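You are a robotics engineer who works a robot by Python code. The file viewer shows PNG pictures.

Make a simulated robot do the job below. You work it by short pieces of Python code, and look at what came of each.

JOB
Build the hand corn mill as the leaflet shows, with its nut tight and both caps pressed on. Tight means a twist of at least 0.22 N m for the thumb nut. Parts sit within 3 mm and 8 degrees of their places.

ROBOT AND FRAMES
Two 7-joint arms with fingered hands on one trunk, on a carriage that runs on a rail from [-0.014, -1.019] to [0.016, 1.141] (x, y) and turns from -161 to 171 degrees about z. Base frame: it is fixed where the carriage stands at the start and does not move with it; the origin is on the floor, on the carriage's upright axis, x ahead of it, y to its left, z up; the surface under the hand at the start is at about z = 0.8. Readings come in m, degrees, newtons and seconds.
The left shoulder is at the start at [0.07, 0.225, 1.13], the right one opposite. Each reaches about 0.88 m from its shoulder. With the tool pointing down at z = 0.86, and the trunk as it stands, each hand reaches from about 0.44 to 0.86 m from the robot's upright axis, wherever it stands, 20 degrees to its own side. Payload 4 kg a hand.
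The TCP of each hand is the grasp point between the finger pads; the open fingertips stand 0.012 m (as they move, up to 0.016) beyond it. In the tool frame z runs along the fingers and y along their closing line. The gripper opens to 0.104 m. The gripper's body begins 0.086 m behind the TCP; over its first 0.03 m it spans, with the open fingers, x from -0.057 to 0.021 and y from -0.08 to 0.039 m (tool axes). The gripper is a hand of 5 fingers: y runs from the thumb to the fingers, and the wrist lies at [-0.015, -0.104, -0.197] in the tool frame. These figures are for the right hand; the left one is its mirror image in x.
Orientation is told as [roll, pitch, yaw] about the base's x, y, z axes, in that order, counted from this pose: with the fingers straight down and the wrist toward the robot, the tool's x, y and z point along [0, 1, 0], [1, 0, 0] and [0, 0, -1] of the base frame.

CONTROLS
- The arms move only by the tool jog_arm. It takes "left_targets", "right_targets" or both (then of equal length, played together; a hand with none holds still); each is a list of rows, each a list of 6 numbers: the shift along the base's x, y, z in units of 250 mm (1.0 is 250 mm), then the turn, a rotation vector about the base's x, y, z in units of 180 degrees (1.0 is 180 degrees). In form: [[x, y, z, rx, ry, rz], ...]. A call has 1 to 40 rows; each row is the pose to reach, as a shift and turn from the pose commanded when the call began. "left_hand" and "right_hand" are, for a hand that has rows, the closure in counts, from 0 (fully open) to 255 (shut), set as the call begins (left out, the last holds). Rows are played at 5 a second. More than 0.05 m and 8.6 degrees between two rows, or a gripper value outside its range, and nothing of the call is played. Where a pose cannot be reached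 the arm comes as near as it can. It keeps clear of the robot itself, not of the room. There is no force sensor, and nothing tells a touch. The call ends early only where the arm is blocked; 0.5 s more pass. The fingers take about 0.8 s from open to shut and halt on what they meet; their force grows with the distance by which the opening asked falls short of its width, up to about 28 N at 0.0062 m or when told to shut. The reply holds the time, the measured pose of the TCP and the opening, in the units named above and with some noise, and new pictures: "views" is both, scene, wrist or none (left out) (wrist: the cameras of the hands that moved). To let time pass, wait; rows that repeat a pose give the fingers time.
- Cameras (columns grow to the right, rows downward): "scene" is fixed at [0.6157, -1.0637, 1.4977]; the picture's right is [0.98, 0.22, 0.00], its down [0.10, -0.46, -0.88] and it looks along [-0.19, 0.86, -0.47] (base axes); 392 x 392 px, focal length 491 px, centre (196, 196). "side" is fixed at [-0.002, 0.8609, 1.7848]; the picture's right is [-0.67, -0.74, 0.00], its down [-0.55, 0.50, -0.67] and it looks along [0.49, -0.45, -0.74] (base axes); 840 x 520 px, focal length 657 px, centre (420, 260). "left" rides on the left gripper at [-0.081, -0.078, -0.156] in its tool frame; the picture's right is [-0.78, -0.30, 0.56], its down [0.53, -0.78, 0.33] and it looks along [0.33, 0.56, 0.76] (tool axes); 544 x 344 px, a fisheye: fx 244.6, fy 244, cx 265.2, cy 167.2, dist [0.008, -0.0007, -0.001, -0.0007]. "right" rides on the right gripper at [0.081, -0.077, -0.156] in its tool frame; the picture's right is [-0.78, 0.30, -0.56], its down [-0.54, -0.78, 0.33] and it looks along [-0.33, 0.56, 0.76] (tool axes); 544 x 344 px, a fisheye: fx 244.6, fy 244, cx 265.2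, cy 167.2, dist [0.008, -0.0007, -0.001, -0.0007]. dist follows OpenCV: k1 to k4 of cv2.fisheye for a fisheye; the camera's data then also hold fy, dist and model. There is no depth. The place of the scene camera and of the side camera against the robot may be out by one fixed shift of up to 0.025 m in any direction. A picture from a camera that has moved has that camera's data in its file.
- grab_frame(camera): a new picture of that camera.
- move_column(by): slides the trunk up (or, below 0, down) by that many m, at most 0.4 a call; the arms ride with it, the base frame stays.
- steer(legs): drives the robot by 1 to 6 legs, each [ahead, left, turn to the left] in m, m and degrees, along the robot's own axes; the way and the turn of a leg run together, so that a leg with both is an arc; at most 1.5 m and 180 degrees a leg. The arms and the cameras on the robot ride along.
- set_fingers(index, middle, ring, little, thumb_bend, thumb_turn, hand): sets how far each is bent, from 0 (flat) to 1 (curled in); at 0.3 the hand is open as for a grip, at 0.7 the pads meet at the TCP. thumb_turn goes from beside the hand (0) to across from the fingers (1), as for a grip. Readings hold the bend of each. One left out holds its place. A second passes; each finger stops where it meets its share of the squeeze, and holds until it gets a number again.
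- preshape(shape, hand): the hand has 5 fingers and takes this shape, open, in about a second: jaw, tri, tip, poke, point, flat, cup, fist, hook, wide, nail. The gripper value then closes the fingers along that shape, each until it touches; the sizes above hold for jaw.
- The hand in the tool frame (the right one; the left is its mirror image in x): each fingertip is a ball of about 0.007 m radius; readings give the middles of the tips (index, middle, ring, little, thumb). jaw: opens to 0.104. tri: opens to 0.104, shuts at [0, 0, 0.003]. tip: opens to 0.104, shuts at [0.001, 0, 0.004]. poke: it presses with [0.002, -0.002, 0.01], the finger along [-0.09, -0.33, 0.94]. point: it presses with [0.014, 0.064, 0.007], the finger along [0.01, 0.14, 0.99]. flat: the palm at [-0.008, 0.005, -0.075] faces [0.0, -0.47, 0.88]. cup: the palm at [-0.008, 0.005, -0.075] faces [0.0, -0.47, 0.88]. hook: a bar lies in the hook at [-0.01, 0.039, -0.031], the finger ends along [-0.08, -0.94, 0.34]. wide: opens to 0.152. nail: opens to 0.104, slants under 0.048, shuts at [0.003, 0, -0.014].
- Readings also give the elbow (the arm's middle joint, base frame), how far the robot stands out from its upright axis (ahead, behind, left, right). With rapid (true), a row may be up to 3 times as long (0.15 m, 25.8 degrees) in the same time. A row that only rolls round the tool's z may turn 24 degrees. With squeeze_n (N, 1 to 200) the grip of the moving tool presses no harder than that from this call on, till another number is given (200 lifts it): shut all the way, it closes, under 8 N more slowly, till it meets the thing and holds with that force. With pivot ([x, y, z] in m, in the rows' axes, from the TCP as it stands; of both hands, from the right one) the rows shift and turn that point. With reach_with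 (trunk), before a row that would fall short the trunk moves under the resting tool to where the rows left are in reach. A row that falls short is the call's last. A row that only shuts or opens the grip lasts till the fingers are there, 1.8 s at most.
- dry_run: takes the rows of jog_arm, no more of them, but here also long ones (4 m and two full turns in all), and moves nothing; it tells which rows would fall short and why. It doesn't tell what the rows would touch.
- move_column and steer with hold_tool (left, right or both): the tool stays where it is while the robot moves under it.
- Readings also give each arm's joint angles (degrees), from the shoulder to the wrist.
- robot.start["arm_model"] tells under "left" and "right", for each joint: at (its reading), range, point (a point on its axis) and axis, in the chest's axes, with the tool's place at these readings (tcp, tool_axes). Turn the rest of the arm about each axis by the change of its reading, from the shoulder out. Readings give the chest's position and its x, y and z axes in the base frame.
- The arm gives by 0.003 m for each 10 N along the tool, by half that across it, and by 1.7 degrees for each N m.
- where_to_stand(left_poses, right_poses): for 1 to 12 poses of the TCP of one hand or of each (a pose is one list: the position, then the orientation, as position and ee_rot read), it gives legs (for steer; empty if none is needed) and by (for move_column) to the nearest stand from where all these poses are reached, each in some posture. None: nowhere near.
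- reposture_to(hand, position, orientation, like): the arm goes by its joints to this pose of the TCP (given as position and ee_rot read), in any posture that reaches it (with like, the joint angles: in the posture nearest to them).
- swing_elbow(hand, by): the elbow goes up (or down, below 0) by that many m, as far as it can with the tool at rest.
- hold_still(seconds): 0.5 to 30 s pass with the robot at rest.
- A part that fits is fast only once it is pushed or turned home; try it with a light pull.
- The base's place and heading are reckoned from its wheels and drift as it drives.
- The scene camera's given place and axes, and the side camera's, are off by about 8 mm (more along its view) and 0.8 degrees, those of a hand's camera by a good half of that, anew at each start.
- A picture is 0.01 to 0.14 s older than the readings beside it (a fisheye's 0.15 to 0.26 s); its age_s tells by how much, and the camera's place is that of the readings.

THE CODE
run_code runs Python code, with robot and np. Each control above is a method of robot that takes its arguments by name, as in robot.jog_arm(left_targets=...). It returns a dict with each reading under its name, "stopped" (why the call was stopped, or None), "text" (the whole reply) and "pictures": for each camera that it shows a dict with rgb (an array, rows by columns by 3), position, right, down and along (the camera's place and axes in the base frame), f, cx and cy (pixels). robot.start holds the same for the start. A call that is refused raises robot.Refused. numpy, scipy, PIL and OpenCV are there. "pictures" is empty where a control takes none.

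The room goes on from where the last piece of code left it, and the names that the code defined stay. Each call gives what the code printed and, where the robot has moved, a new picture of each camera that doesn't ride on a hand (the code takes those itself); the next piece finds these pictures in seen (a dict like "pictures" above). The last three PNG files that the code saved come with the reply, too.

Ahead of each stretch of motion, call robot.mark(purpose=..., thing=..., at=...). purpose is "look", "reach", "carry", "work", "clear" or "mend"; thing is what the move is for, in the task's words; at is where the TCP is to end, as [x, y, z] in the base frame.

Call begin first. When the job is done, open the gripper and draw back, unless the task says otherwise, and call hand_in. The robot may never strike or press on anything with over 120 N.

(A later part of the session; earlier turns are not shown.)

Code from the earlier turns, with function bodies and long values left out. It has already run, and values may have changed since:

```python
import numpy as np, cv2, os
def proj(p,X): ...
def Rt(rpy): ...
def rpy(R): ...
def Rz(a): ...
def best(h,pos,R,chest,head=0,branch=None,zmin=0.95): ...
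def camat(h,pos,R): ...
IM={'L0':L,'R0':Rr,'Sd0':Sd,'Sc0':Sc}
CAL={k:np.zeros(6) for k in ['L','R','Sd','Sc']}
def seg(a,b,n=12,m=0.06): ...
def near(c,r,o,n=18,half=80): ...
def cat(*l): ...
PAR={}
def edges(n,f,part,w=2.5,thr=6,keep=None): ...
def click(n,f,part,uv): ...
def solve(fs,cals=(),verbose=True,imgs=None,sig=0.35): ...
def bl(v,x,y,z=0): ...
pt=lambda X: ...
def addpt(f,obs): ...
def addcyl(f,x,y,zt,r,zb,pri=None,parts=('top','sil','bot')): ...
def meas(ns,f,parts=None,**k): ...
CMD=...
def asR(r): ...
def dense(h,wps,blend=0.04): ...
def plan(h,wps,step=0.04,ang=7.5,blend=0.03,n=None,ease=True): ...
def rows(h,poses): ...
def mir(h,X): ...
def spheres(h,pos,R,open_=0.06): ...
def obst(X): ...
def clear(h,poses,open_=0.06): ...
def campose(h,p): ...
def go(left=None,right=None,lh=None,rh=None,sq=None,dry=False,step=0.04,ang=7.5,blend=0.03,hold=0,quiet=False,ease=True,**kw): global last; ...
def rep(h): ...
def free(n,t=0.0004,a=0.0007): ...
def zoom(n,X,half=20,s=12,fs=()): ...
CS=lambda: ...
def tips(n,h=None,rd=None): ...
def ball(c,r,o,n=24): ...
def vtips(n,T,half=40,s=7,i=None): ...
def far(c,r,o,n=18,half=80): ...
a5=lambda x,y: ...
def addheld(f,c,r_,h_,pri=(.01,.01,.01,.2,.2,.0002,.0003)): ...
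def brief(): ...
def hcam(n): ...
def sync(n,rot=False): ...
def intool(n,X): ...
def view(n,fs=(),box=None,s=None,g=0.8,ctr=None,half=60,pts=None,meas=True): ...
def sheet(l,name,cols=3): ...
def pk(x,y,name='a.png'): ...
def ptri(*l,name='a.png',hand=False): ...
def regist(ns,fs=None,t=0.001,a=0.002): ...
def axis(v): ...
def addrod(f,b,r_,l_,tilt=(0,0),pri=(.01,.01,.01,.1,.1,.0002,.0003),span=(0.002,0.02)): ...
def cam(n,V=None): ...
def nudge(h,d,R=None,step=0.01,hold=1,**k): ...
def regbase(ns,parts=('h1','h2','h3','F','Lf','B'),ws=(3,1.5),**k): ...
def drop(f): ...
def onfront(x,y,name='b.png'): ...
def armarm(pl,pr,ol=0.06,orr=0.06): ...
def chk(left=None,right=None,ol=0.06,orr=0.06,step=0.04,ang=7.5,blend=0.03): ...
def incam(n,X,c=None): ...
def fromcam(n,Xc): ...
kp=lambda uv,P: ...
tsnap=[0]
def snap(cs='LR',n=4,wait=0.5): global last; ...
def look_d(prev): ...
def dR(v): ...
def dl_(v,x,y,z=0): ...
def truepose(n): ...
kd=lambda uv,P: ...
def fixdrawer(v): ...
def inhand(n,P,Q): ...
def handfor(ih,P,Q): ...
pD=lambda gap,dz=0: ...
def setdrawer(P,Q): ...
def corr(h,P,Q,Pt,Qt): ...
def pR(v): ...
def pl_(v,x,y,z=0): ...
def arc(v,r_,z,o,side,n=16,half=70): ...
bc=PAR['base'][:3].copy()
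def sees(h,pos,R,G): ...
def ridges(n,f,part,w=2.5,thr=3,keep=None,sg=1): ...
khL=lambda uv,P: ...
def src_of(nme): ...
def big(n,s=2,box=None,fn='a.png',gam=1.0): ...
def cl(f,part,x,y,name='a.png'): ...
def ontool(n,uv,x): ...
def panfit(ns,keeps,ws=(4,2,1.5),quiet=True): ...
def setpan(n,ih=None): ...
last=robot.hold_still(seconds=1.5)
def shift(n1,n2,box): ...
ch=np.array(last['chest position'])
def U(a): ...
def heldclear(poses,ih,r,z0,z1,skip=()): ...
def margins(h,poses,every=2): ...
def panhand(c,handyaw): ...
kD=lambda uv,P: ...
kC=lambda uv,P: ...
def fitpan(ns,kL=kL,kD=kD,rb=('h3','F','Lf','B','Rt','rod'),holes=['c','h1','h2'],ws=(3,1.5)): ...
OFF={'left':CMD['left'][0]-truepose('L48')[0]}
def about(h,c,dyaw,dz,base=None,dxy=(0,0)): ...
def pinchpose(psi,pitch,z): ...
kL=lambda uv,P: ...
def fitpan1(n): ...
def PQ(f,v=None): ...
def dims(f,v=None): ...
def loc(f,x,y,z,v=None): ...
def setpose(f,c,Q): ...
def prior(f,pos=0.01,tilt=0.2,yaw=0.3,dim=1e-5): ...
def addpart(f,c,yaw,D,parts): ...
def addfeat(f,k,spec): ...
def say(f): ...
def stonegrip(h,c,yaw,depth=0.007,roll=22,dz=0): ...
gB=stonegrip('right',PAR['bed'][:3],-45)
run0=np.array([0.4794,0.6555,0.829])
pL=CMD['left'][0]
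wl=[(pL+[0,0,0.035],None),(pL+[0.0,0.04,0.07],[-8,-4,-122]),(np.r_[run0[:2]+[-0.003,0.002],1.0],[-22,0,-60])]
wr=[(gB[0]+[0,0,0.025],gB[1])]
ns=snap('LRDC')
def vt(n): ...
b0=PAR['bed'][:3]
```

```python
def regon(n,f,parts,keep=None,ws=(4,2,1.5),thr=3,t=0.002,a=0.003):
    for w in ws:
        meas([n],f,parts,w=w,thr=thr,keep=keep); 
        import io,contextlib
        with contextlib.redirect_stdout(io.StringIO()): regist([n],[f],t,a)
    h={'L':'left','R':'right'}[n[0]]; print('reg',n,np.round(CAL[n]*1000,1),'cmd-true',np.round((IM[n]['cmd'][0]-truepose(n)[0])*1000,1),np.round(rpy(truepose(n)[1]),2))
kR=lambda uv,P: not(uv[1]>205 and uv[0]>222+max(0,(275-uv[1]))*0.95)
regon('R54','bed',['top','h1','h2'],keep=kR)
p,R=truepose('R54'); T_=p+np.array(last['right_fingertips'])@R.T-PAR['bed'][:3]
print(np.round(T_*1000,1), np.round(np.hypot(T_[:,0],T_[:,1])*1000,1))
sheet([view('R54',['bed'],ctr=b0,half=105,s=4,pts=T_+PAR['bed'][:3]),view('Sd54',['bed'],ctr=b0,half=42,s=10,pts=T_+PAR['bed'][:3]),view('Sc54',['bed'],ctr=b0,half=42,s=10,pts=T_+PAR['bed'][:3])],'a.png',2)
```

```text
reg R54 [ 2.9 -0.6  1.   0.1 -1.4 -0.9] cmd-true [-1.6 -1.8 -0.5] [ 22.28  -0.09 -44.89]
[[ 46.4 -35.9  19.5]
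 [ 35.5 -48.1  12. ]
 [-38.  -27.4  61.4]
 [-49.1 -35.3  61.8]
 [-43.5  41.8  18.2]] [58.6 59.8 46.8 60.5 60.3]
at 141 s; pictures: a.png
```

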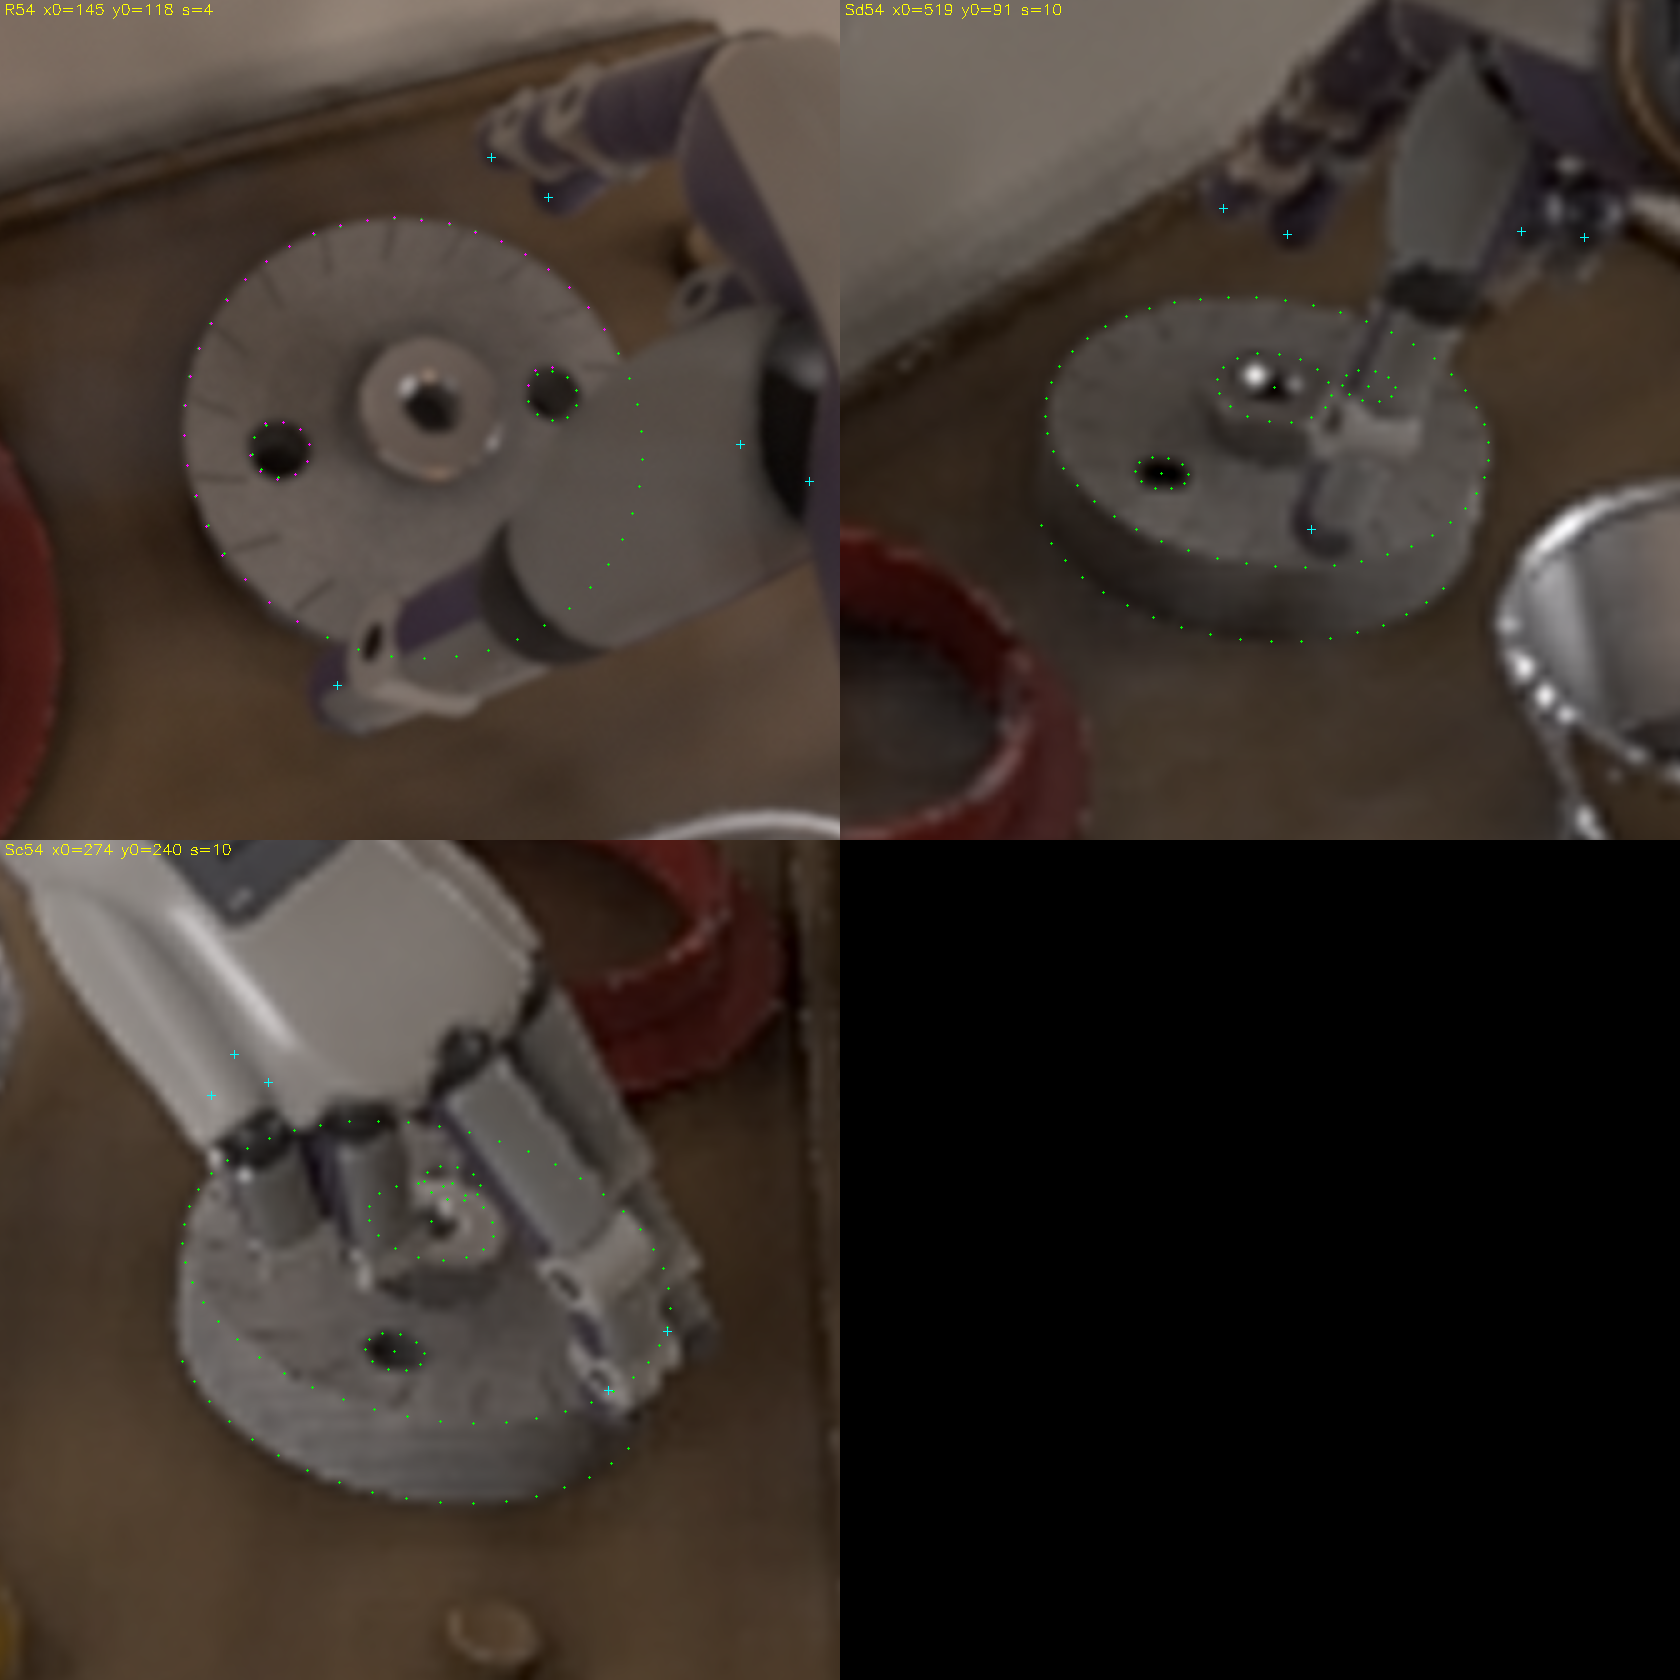

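```python
d=U(-45)*0.0005+np.array([0,0,-0.0265])
nudge('right',d,step=0.008,hold=0)
ns=snap('RD'); print(last['right_fingertips'])
kR=lambda uv,P: not(uv[1]>200 and uv[0]>215+max(0,(270-uv[1]))*0.95)
CAL[ns[0]]=CAL['R54'].copy()
regon(ns[0],'bed',['top','h1','h2'],keep=kR)
p,R=truepose(ns[0]); T_=p+np.array(last['right_fingertips'])@R.T-PAR['bed'][:3]
print(np.round(T_*1000,1), np.round(np.hypot(T_[:,0],T_[:,1])*1000,1))
sheet([view(ns[0],['bed'],ctr=b0,half=105,s=4,pts=T_+PAR['bed'][:3]),view(ns[1],['bed'],ctr=b0,half=42,s=10,pts=T_+PAR['bed'][:3])],'a.png',2)
```

```text
t 142.3 right pos [0.6897, -0.2096, 0.8258] err mm [-0.3  2.   0.8] rot [22.2, -0.1, -44.8] open 0.1039 q [72.4, 53.7, -106.7, 59.4, -124.6, 23.8, -88.9]
R55 tcp from cam [ 0.6903 -0.2103  0.8259] [ 22.19  -0.13 -44.74] minus cmd mm [0.4 1.3 1. ]
[[0.0084, 0.0586, 0.003], [-0.0095, 0.0595, 0.0038], [-0.0252, -0.0071, -0.0561], [-0.0375, -0.0094, -0.0616], [-0.0003, -0.0609, 0.001]]
reg R55 [ 2.   0.1 -0.5  0.2 -0.  -0.5] cmd-true [-2.4 -1.5 -0.4] [ 22.2   -0.13 -44.77]
[[ 47.5 -36.5  -7. ]
 [ 36.7 -48.7 -14.5]
 [-36.8 -28.1  34.8]
 [-48.  -36.   35.3]
 [-43.5  41.4  -8.7]] [59.9 60.9 46.3 60.  60.1]
at 143 s; pictures: scene, side, a.png
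```

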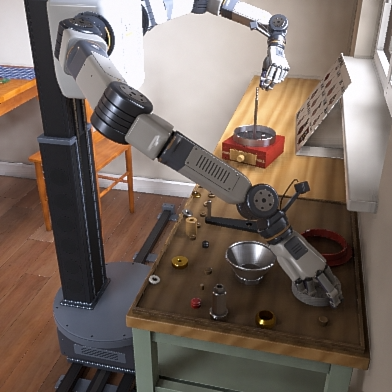

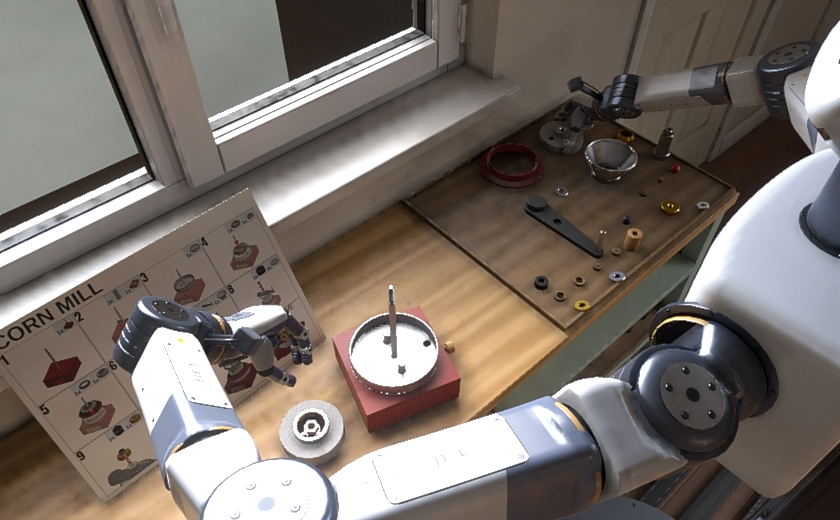

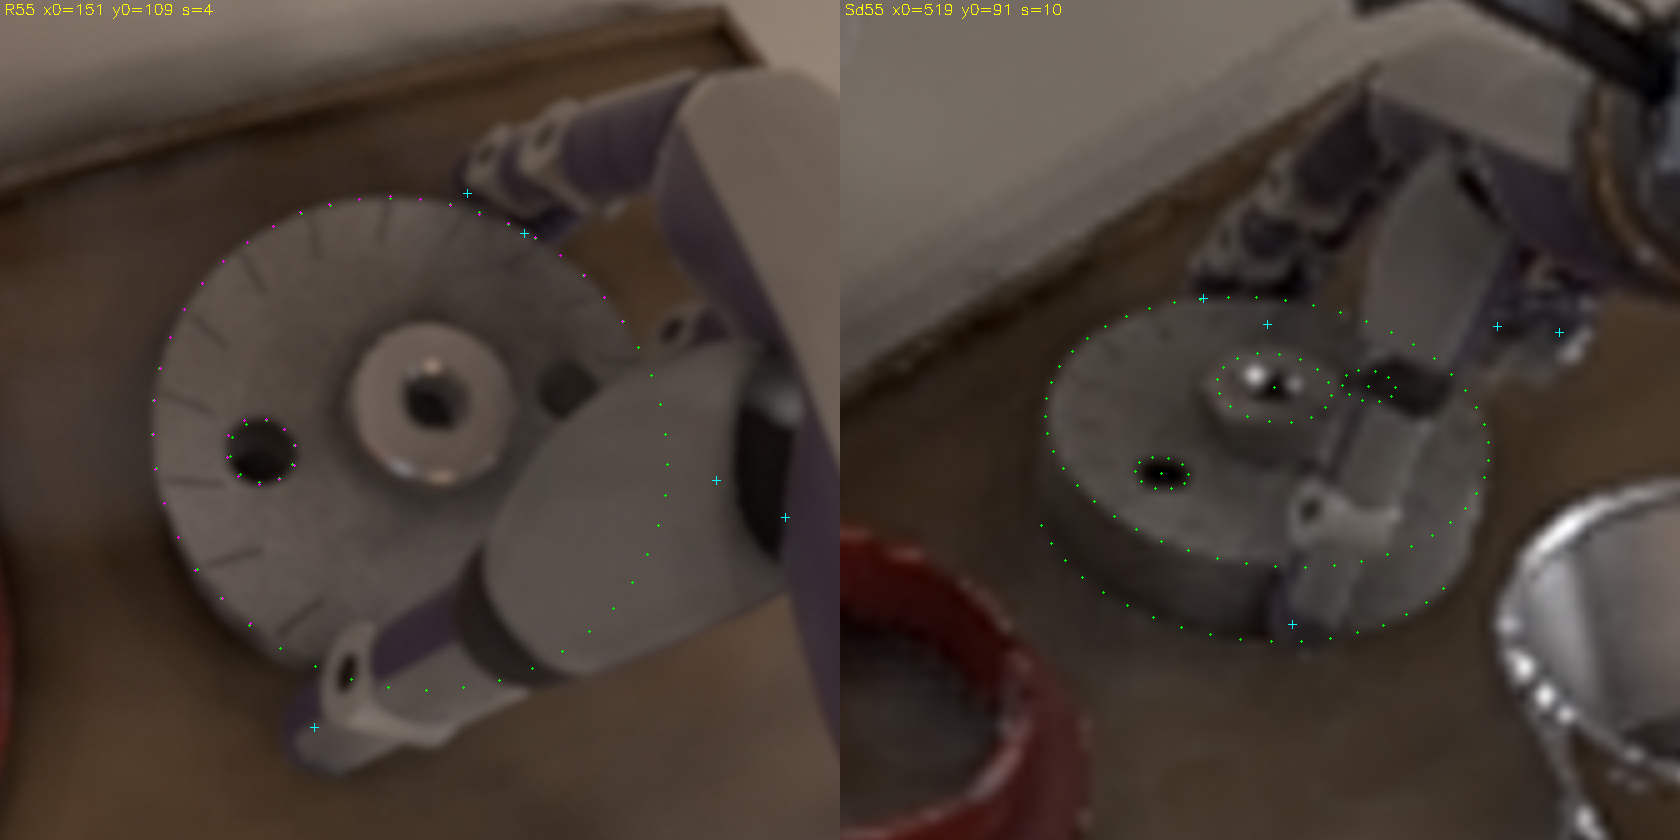

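```python
go(right=[(CMD['right'][0],None)],rh=255,sq=200,hold=1)
print(last['right_fingertips'])
robot.mark(purpose='carry',thing='bed stone',at=[float(bc[0]),float(bc[1]),0.885])
nudge('right',[0,0,0.02],step=0.007,hold=0)
ns=snap('RDC'); print(last['right_fingertips'])
PAR['bed'][2]+=0.02; drop('bed'); prior('bed'); b0=PAR['bed'][:3]
CAL[ns[0]]=CAL['R55'].copy(); free(ns[0],0.002,0.003)
for w in (4,2,1.5):
    meas([ns[0]],'bed',['top','h1','btop'],w=w,thr=3,keep=kR); meas([ns[1]],'bed',['top','bot','h1'],w=min(w,2),thr=3,keep=lambda uv,P:uv[0]<558); meas([ns[2]],'bed',['top','bot'],w=min(w,2),thr=3,keep=lambda uv,P:uv[0]<325 and uv[1]>284)
    solve(['bed'],cals=[ns[0]],verbose=w<2)
say('bed')
p,R=truepose(ns[0]); c_,Q=PQ('bed'); T_=(p+np.array(last['right_fingertips'])@R.T-c_)@Q
print(np.round(T_*1000,1), np.round(np.hypot(T_[:,0],T_[:,1])*1000,1))
sheet([view(ns[0],['bed'],ctr=b0,half=105,s=4),view(ns[1],['bed'],ctr=b0,half=42,s=10),view(ns[2],['bed'],ctr=b0,half=42,s=10)],'a.png',2)
```

```text
t 143.9 right pos [0.6892, -0.2093, 0.8263] err mm [-0.8  2.3  1.3] rot [22.2, -0.2, -44.8] open 0.0945 q [72.3, 53.8, -106.6, 59.4, -124.9, 23.9, -88.7]
[[0.0087, 0.0557, 0.004], [-0.0087, 0.0523, 0.0042], [-0.0244, -0.007, -0.058], [-0.0362, -0.0075, -0.0642], [-0.0001, -0.0562, 0.0026]]
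t 145.6 right pos [0.6904, -0.2093, 0.8446] err mm [ 0.4  2.3 -0.4] rot [22.1, -0.1, -44.8] open 0.0945 q [74.6, 55.6, -106.3, 62.6, -124.5, 26.4, -89.7]
R56 tcp from cam [ 0.6897 -0.2085  0.8448] [ 22.15  -0.12 -44.86] minus cmd mm [-0.3  3.1 -0.1]
[[0.0071, 0.0557, 0.0042], [-0.0087, 0.0523, 0.0042], [-0.0253, -0.0052, -0.066], [-0.0381, -0.0046, -0.071], [0.0008, -0.0545, 0.0026]]
calR56 [ 0.0012 -0.0028  0.0027  0.0001 -0.0009 -0.0006] +- [0.6198 0.5288 0.5819 2.8492 2.8046 2.9497]
bed [ 0.6958 -0.2114  0.8519 -0.0284  0.0231  1.3731  0.0506  0.0213  0.013   0.0118  0.0308  0.006 ] +- [0.3123 0.336  0.1933 6.0301 5.6345 7.7107 0.01   0.01   0.01   0.01   0.01   0.01  ]
{'R56': (41, 0.3), 'Sd56': (40, 0.12), 'Sc56': (20, 0.09)}
bed c [ 0.6958 -0.2114  0.8519] from rod mm [ 221.6 -699.7] axis deg [1.3 1.6] yaw 78.7 {'r': np.float64(50.6), 'h': np.float64(21.3), 'rb': np.float64(13.0), 'hb': np.float64(11.8), 'd': np.float64(30.8), 'rh': np.float64(6.0)}
[[-24.7 -46.3  -5.4]
 [-34.9 -35.5 -11.9]
 [-39.8  36.6  45.3]
 [-51.5  43.7  44.6]
 [ 30.8  49.   -6.5]] [52.5 49.8 54.1 67.6 57.9]
at 146 s; pictures: scene, side, a.png
```

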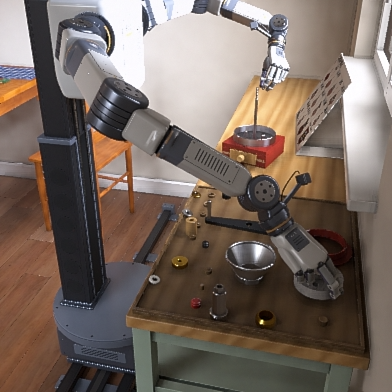

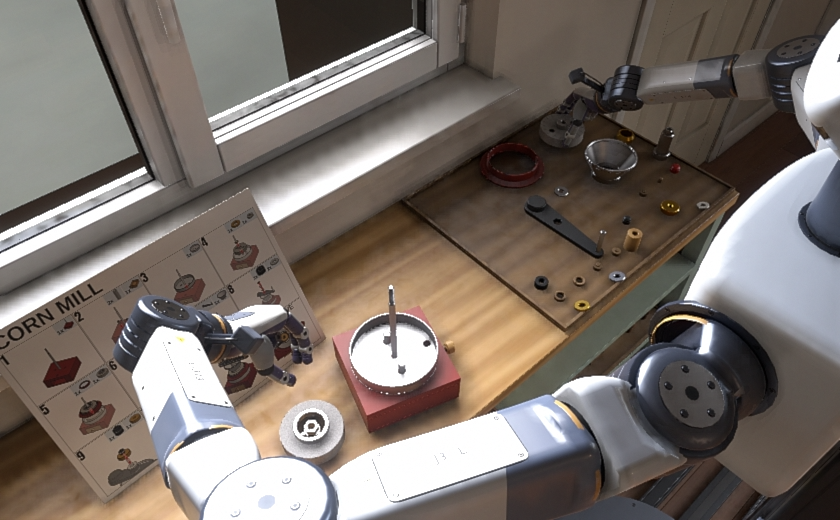

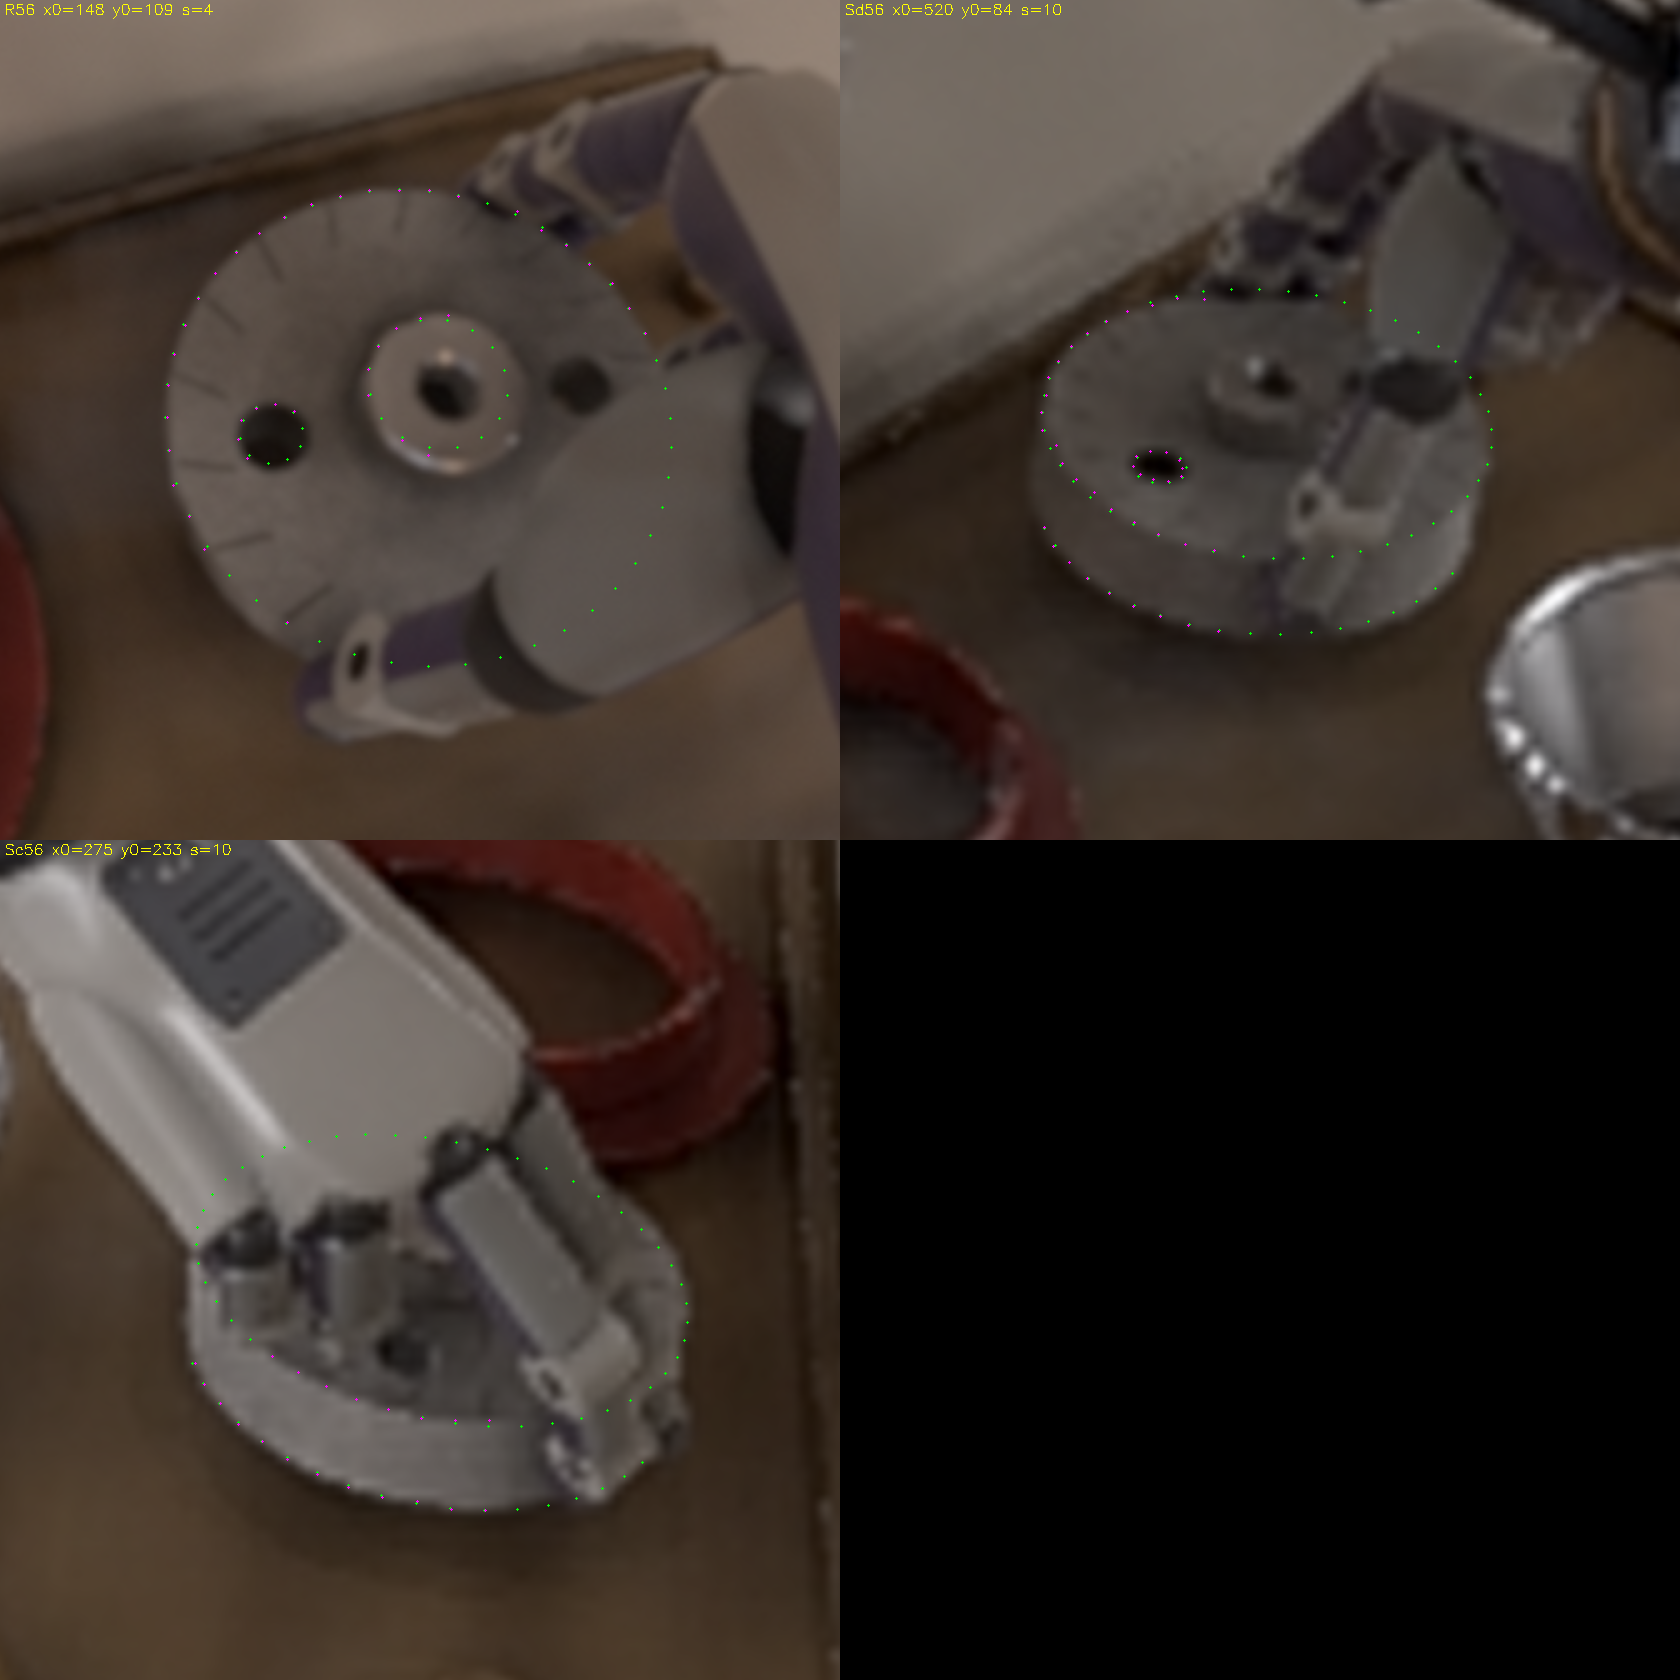

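```python
vH=PAR['bed'].copy()
# boss size and hole size from R55/R54 with the stone at rest
PAR['bed'][:6]=[0.6927,-0.2086,0.8329,0,0,1.386]; drop('bed'); addfeat('bed','bore',('circ','0,0,hb,0.0062',12))
PAR['bed'][8]=0.0145; prior('bed',0.0003,1e-4,0.01,[.0005,1e-5,.002,.001,.0005,.001])
for n in ('R54','R55'):
    meas([n],'bed',['top','h1'],w=1.5,thr=3,keep=kR); meas([n],'bed',['btop'],w=2,thr=3)
solve(['bed'],cals=['R54','R55']); say('bed')
PAR['bed'][:6]=[0.6935,-0.2092,0.8525,0,0,1.386]; drop('bed'); prior('bed'); n='R56'; CAL[n]=np.array([0.002,-0.0015,0.0005,0,0,0])
click(n,'bed','h1c',(216.0,217.75)); click(n,'bed','h2c',(292.5,204.75)); click(n,'bed','cc',(259,207))
solve(['bed'],verbose=False)
for w in (2,1.5):
    meas([n],'bed',['top','h1'],w=w,thr=3,keep=kR); meas([n],'bed',['btop'],w=w,thr=3); meas(['Sd56'],'bed',['top','bot','h1'],w=min(w,2),thr=3,keep=lambda uv,P:uv[0]<558); meas(['Sc56'],'bed',['top','bot'],w=min(w,2),thr=3,keep=lambda uv,P:uv[0]<325 and uv[1]>284)
    solve(['bed'],cals=[n],verbose=w<2)
say('bed')
p,R=truepose(n); c_,Q=PQ('bed'); T_=(p+np.array(last['right_fingertips'])@R.T-c_)@Q
print(np.round(T_*1000,1), np.round(np.hypot(T_[:,0],T_[:,1])*1000,1), CMD['right'][0]-p)
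last=robot.hold_still(seconds=1.0); tsnap[0]=last['time']; n2=snap('R')[0]
print(shift(n,n2,(205,205,230,230)),shift(n,n2,(238,185,280,228)))
sheet([view(n,['bed'],ctr=b0,half=105,s=4),view('Sd56',['bed'],ctr=b0,half=42,s=10)],'a.png',2)
```

```text
calR54 [ 0.0031 -0.0003  0.0007 -0.0014 -0.0001  0.0011] +- [0.6509 0.6827 1.1477 2.6222 2.6762 2.7812]
calR55 [ 0.0019  0.0002 -0.0005  0.0003  0.0006 -0.0001] +- [0.5989 0.6249 1.0149 2.5532 2.6671 2.7739]
bed [ 0.6926 -0.2086  0.8329  0.     -0.      1.3832  0.0506  0.0213  0.0151  0.0111  0.0312  0.0064] +- [0.2941 0.2942 0.2968 0.1    0.1    4.1944 0.2815 0.01   0.1094 0.2875 0.1988 0.078 ]
{'R54': (51, 0.14), 'R55': (54, 0.2)}
bed c [ 0.6926 -0.2086  0.8329] from rod mm [ 218.4 -696.9] axis deg [-0. -0.] yaw 79.3 {'r': np.float64(50.6), 'h': np.float64(21.3), 'rb': np.float64(15.1), 'hb': np.float64(11.1), 'd': np.float64(31.2), 'rh': np.float64(6.4)}
calR56 [ 0.0024 -0.001   0.0006 -0.0002  0.0009  0.0003] +- [0.6071 0.4921 0.468  2.8392 2.7897 2.9517]
bed [ 0.6942 -0.2091  0.8526  0.0135 -0.0123  1.3633  0.0506  0.0213  0.0151  0.0111  0.0312  0.0064] +- [0.3119 0.3143 0.1966 4.9626 4.902  5.2354 0.01   0.01   0.0099 0.01   0.01   0.0099]
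{'R56': (54, 0.18), 'Sd56': (40, 0.11), 'Sc56': (20, 0.27)}
bed c [ 0.6942 -0.2091  0.8526] from rod mm [ 220.  -697.5] axis deg [-0.7 -0.8] yaw 78.1 {'r': np.float64(50.6), 'h': np.float64(21.3), 'rb': np.float64(15.1), 'hb': np.float64(11.1), 'd': np.float64(31.2), 'rh': np.float64(6.4)}
[[-24.5 -49.   -8.3]
 [-35.  -38.1 -14. ]
 [-37.8  32.4  45.4]
 [-49.7  39.4  45.5]
 [ 30.   47.   -9.4]] [54.8 51.8 49.8 63.4 55.8] [-0.002  -0.002  -0.0004]
R57 tcp from cam [ 0.6896 -0.2086  0.8447] [ 22.14  -0.12 -44.87] minus cmd mm [-0.4  2.9 -0.2]
(array([0.62, 2.48]), 0.995) (array([0.13, 0.89]), 0.957)
at 147 s; pictures: scene, side, a.png
```

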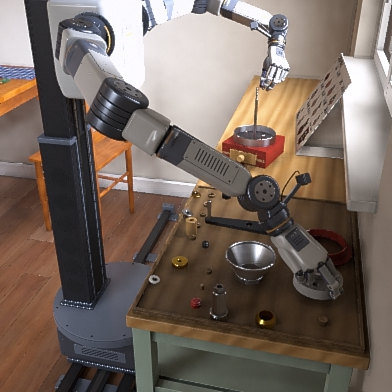

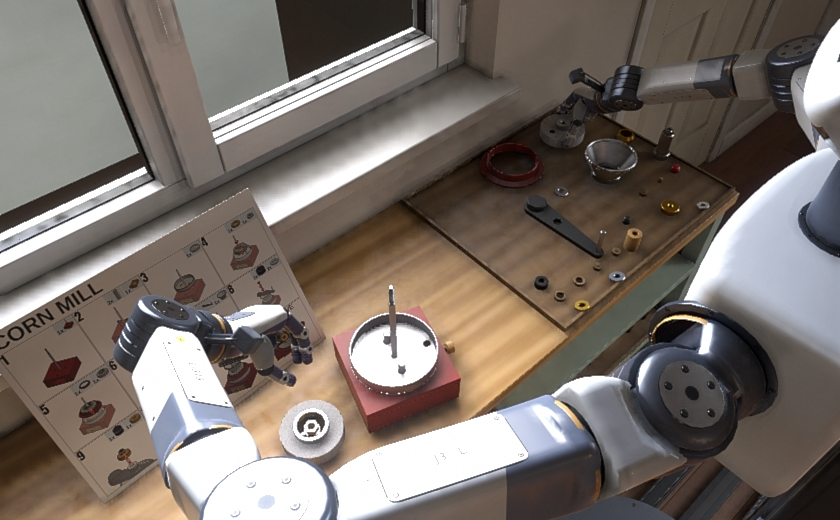

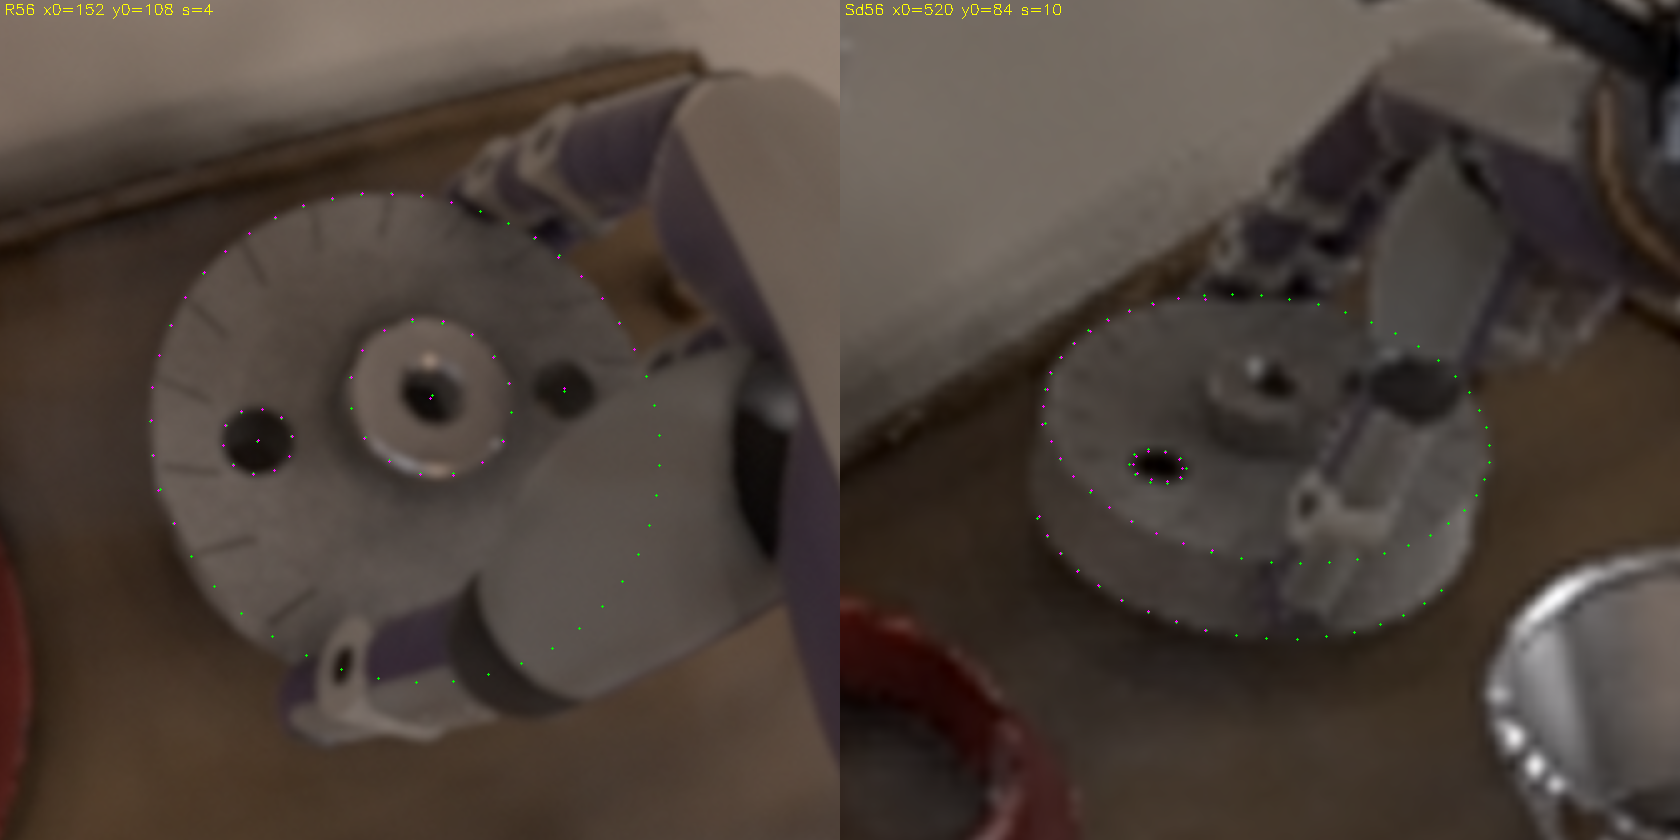

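```python
print(last['right_fingertips'])
prev='R57'
for i in range(2):
    last=robot.hold_still(seconds=1.0); tsnap[0]=last['time']; n2=snap('RDC')[0]
    print(shift(prev,n2,(205,205,230,232)),shift(prev,n2,(238,185,280,228)),shift(prev,n2,(283,196,300,213)),last['right_fingertips']); prev=n2
sheet([view(n,['bed'],ctr=b0,half=105,s=4,meas=False) for n in('R56','R57','R58','R59')],'a.png',2)
```

```text
[[0.0071, 0.0557, 0.0042], [-0.0087, 0.0523, 0.0042], [-0.0253, -0.0052, -0.066], [-0.0381, -0.0046, -0.071], [-0.0011, -0.0564, 0.0022]]
R58 tcp from cam [ 0.6896 -0.2085  0.8447] [ 22.14  -0.12 -44.86] minus cmd mm [-0.4  3.1 -0.2]
(array([0.03, 0.18]), 0.998) (array([0.07, 0.16]), 0.994) (array([-0.08,  0.05]), 0.998) [[0.0071, 0.0557, 0.0042], [-0.0087, 0.0523, 0.0042], [-0.0253, -0.0052, -0.066], [-0.0381, -0.0046, -0.071], [-0.0011, -0.0564, 0.0022]]
R59 tcp from cam [ 0.6896 -0.2085  0.8447] [ 22.14  -0.12 -44.86] minus cmd mm [-0.4  3.1 -0.2]
(array([-0.37, -0.15]), 0.996) (array([-0.24, -0.05]), 0.987) (array([-0.14, -0.01]), 0.995) [[0.0071, 0.0557, 0.0042], [-0.0087, 0.0523, 0.0042], [-0.0253, -0.0052, -0.066], [-0.0381, -0.0046, -0.071], [-0.0011, -0.0564, 0.0022]]
at 149 s; pictures: scene, side, a.png
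```

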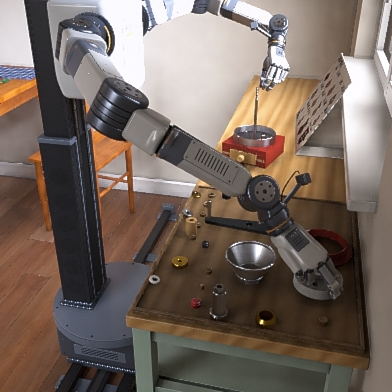

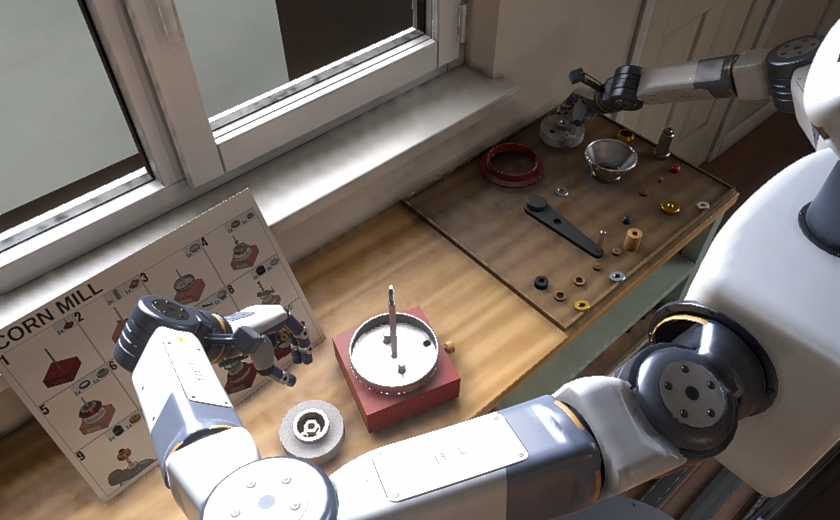

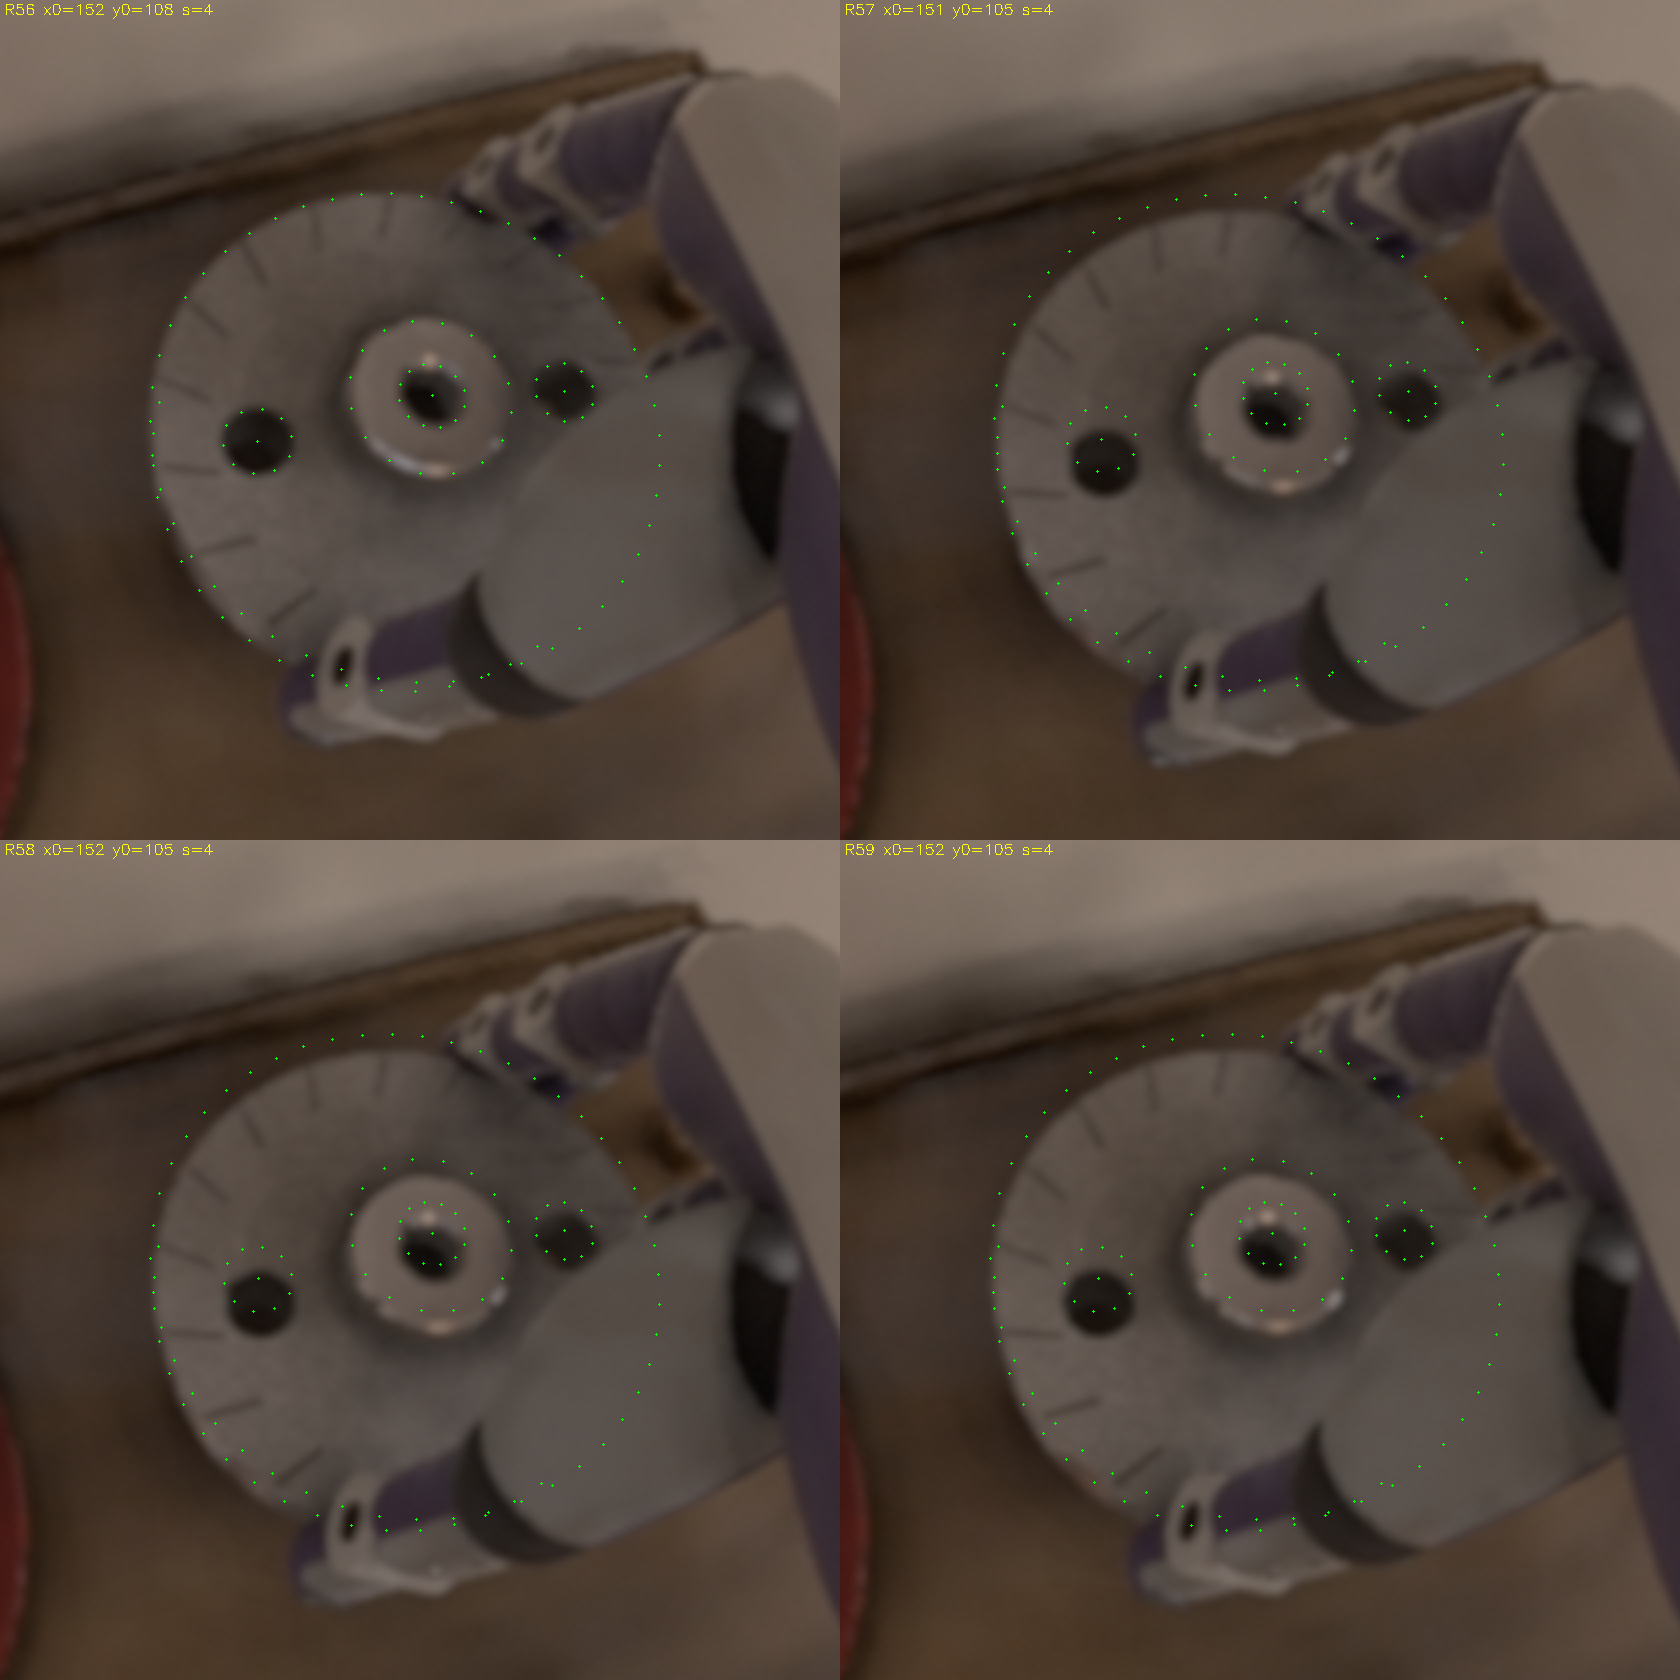

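```python
n='R59'; CAL[n]=CAL['R56'].copy(); free(n,0.0005,0.001); drop('bed'); prior('bed'); PAR['bed'][5]+=0.035
for w in (2.5,1.5):
    meas([n],'bed',['top','h1'],w=w,thr=3,keep=kR); meas([n],'bed',['btop'],w=w,thr=3); meas([n],'bed',['h2'],w=w,thr=3,keep=lambda uv,P:uv[1]<208); meas(['Sd59'],'bed',['top','bot','h1'],w=min(w,2),thr=3,keep=lambda uv,P:uv[0]<558); meas(['Sc59'],'bed',['top','bot'],w=min(w,2),thr=3,keep=lambda uv,P:uv[0]<325 and uv[1]>284)
    solve(['bed'],cals=[n],verbose=w<2)
say('bed'); IH={'bed':inhand(n,*PQ('bed'))}
def handto(h,f,c,yaw):
    p,R=handfor(IH[f],np.array(c,float),Rz(yaw)); return p+OFF[h],R
y0=np.degrees(PAR['bed'][5])
wr=[handto('right','bed',[0.685,-0.205,0.90],y0),handto('right','bed',[0.62,-0.13,0.98],y0+8),handto('right','bed',[0.55,0.15,1.07],y0+40),handto('right','bed',[0.49,0.40,1.10],155),handto('right','bed',[bc[0],bc[1],1.085],162)]
pl=plan('right',wr,step=0.035,ang=6,blend=0.05); print(margins('right',pl),heldclear(pl,IH['bed'],0.05,-0.022,0))
chk(right=wr,step=0.035,ang=6,blend=0.05,ol=0.017)
print(wr[-1][0],rpy(wr[-1][1]))
```

```text
calR59 [ 0.0014 -0.0005  0.0006 -0.0004 -0.001   0.0003] +- [0.3005 0.2776 0.2997 0.9615 0.9457 0.9913]
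bed [ 0.6928 -0.2087  0.8519 -0.0093  0.0003  1.3913  0.0506  0.0213  0.0151  0.0111  0.0312  0.0064] +- [0.2727 0.2638 0.1935 4.1897 4.1766 4.0204 0.01   0.01   0.0099 0.01   0.01   0.0099]
{'R59': (58, 0.14), 'Sd59': (38, 0.12), 'Sc59': (19, 0.28)}
bed c [ 0.6928 -0.2087  0.8519] from rod mm [ 218.6 -697. ] axis deg [0.  0.5] yaw 79.7 {'r': np.float64(50.6), 'h': np.float64(21.3), 'rb': np.float64(15.1), 'hb': np.float64(11.1), 'd': np.float64(31.2), 'rh': np.float64(6.4)}
[40, 36, 36, 35, 32, 27, 24, 23, 25, 29, 35, 36, 30, 30] {'table': (0.043, 0), 'rod': (0.023, 22), 'wall': (0.037, 0)}
right 25 rows {'wall': (0.033, 0, 14)}
arm-arm (np.float64(0.093), 24)
every row is in reach
right 
[0.472 0.485 1.079] [22.5601  0.1891 37.4379]
at 149 s; pictures: scene, side
```

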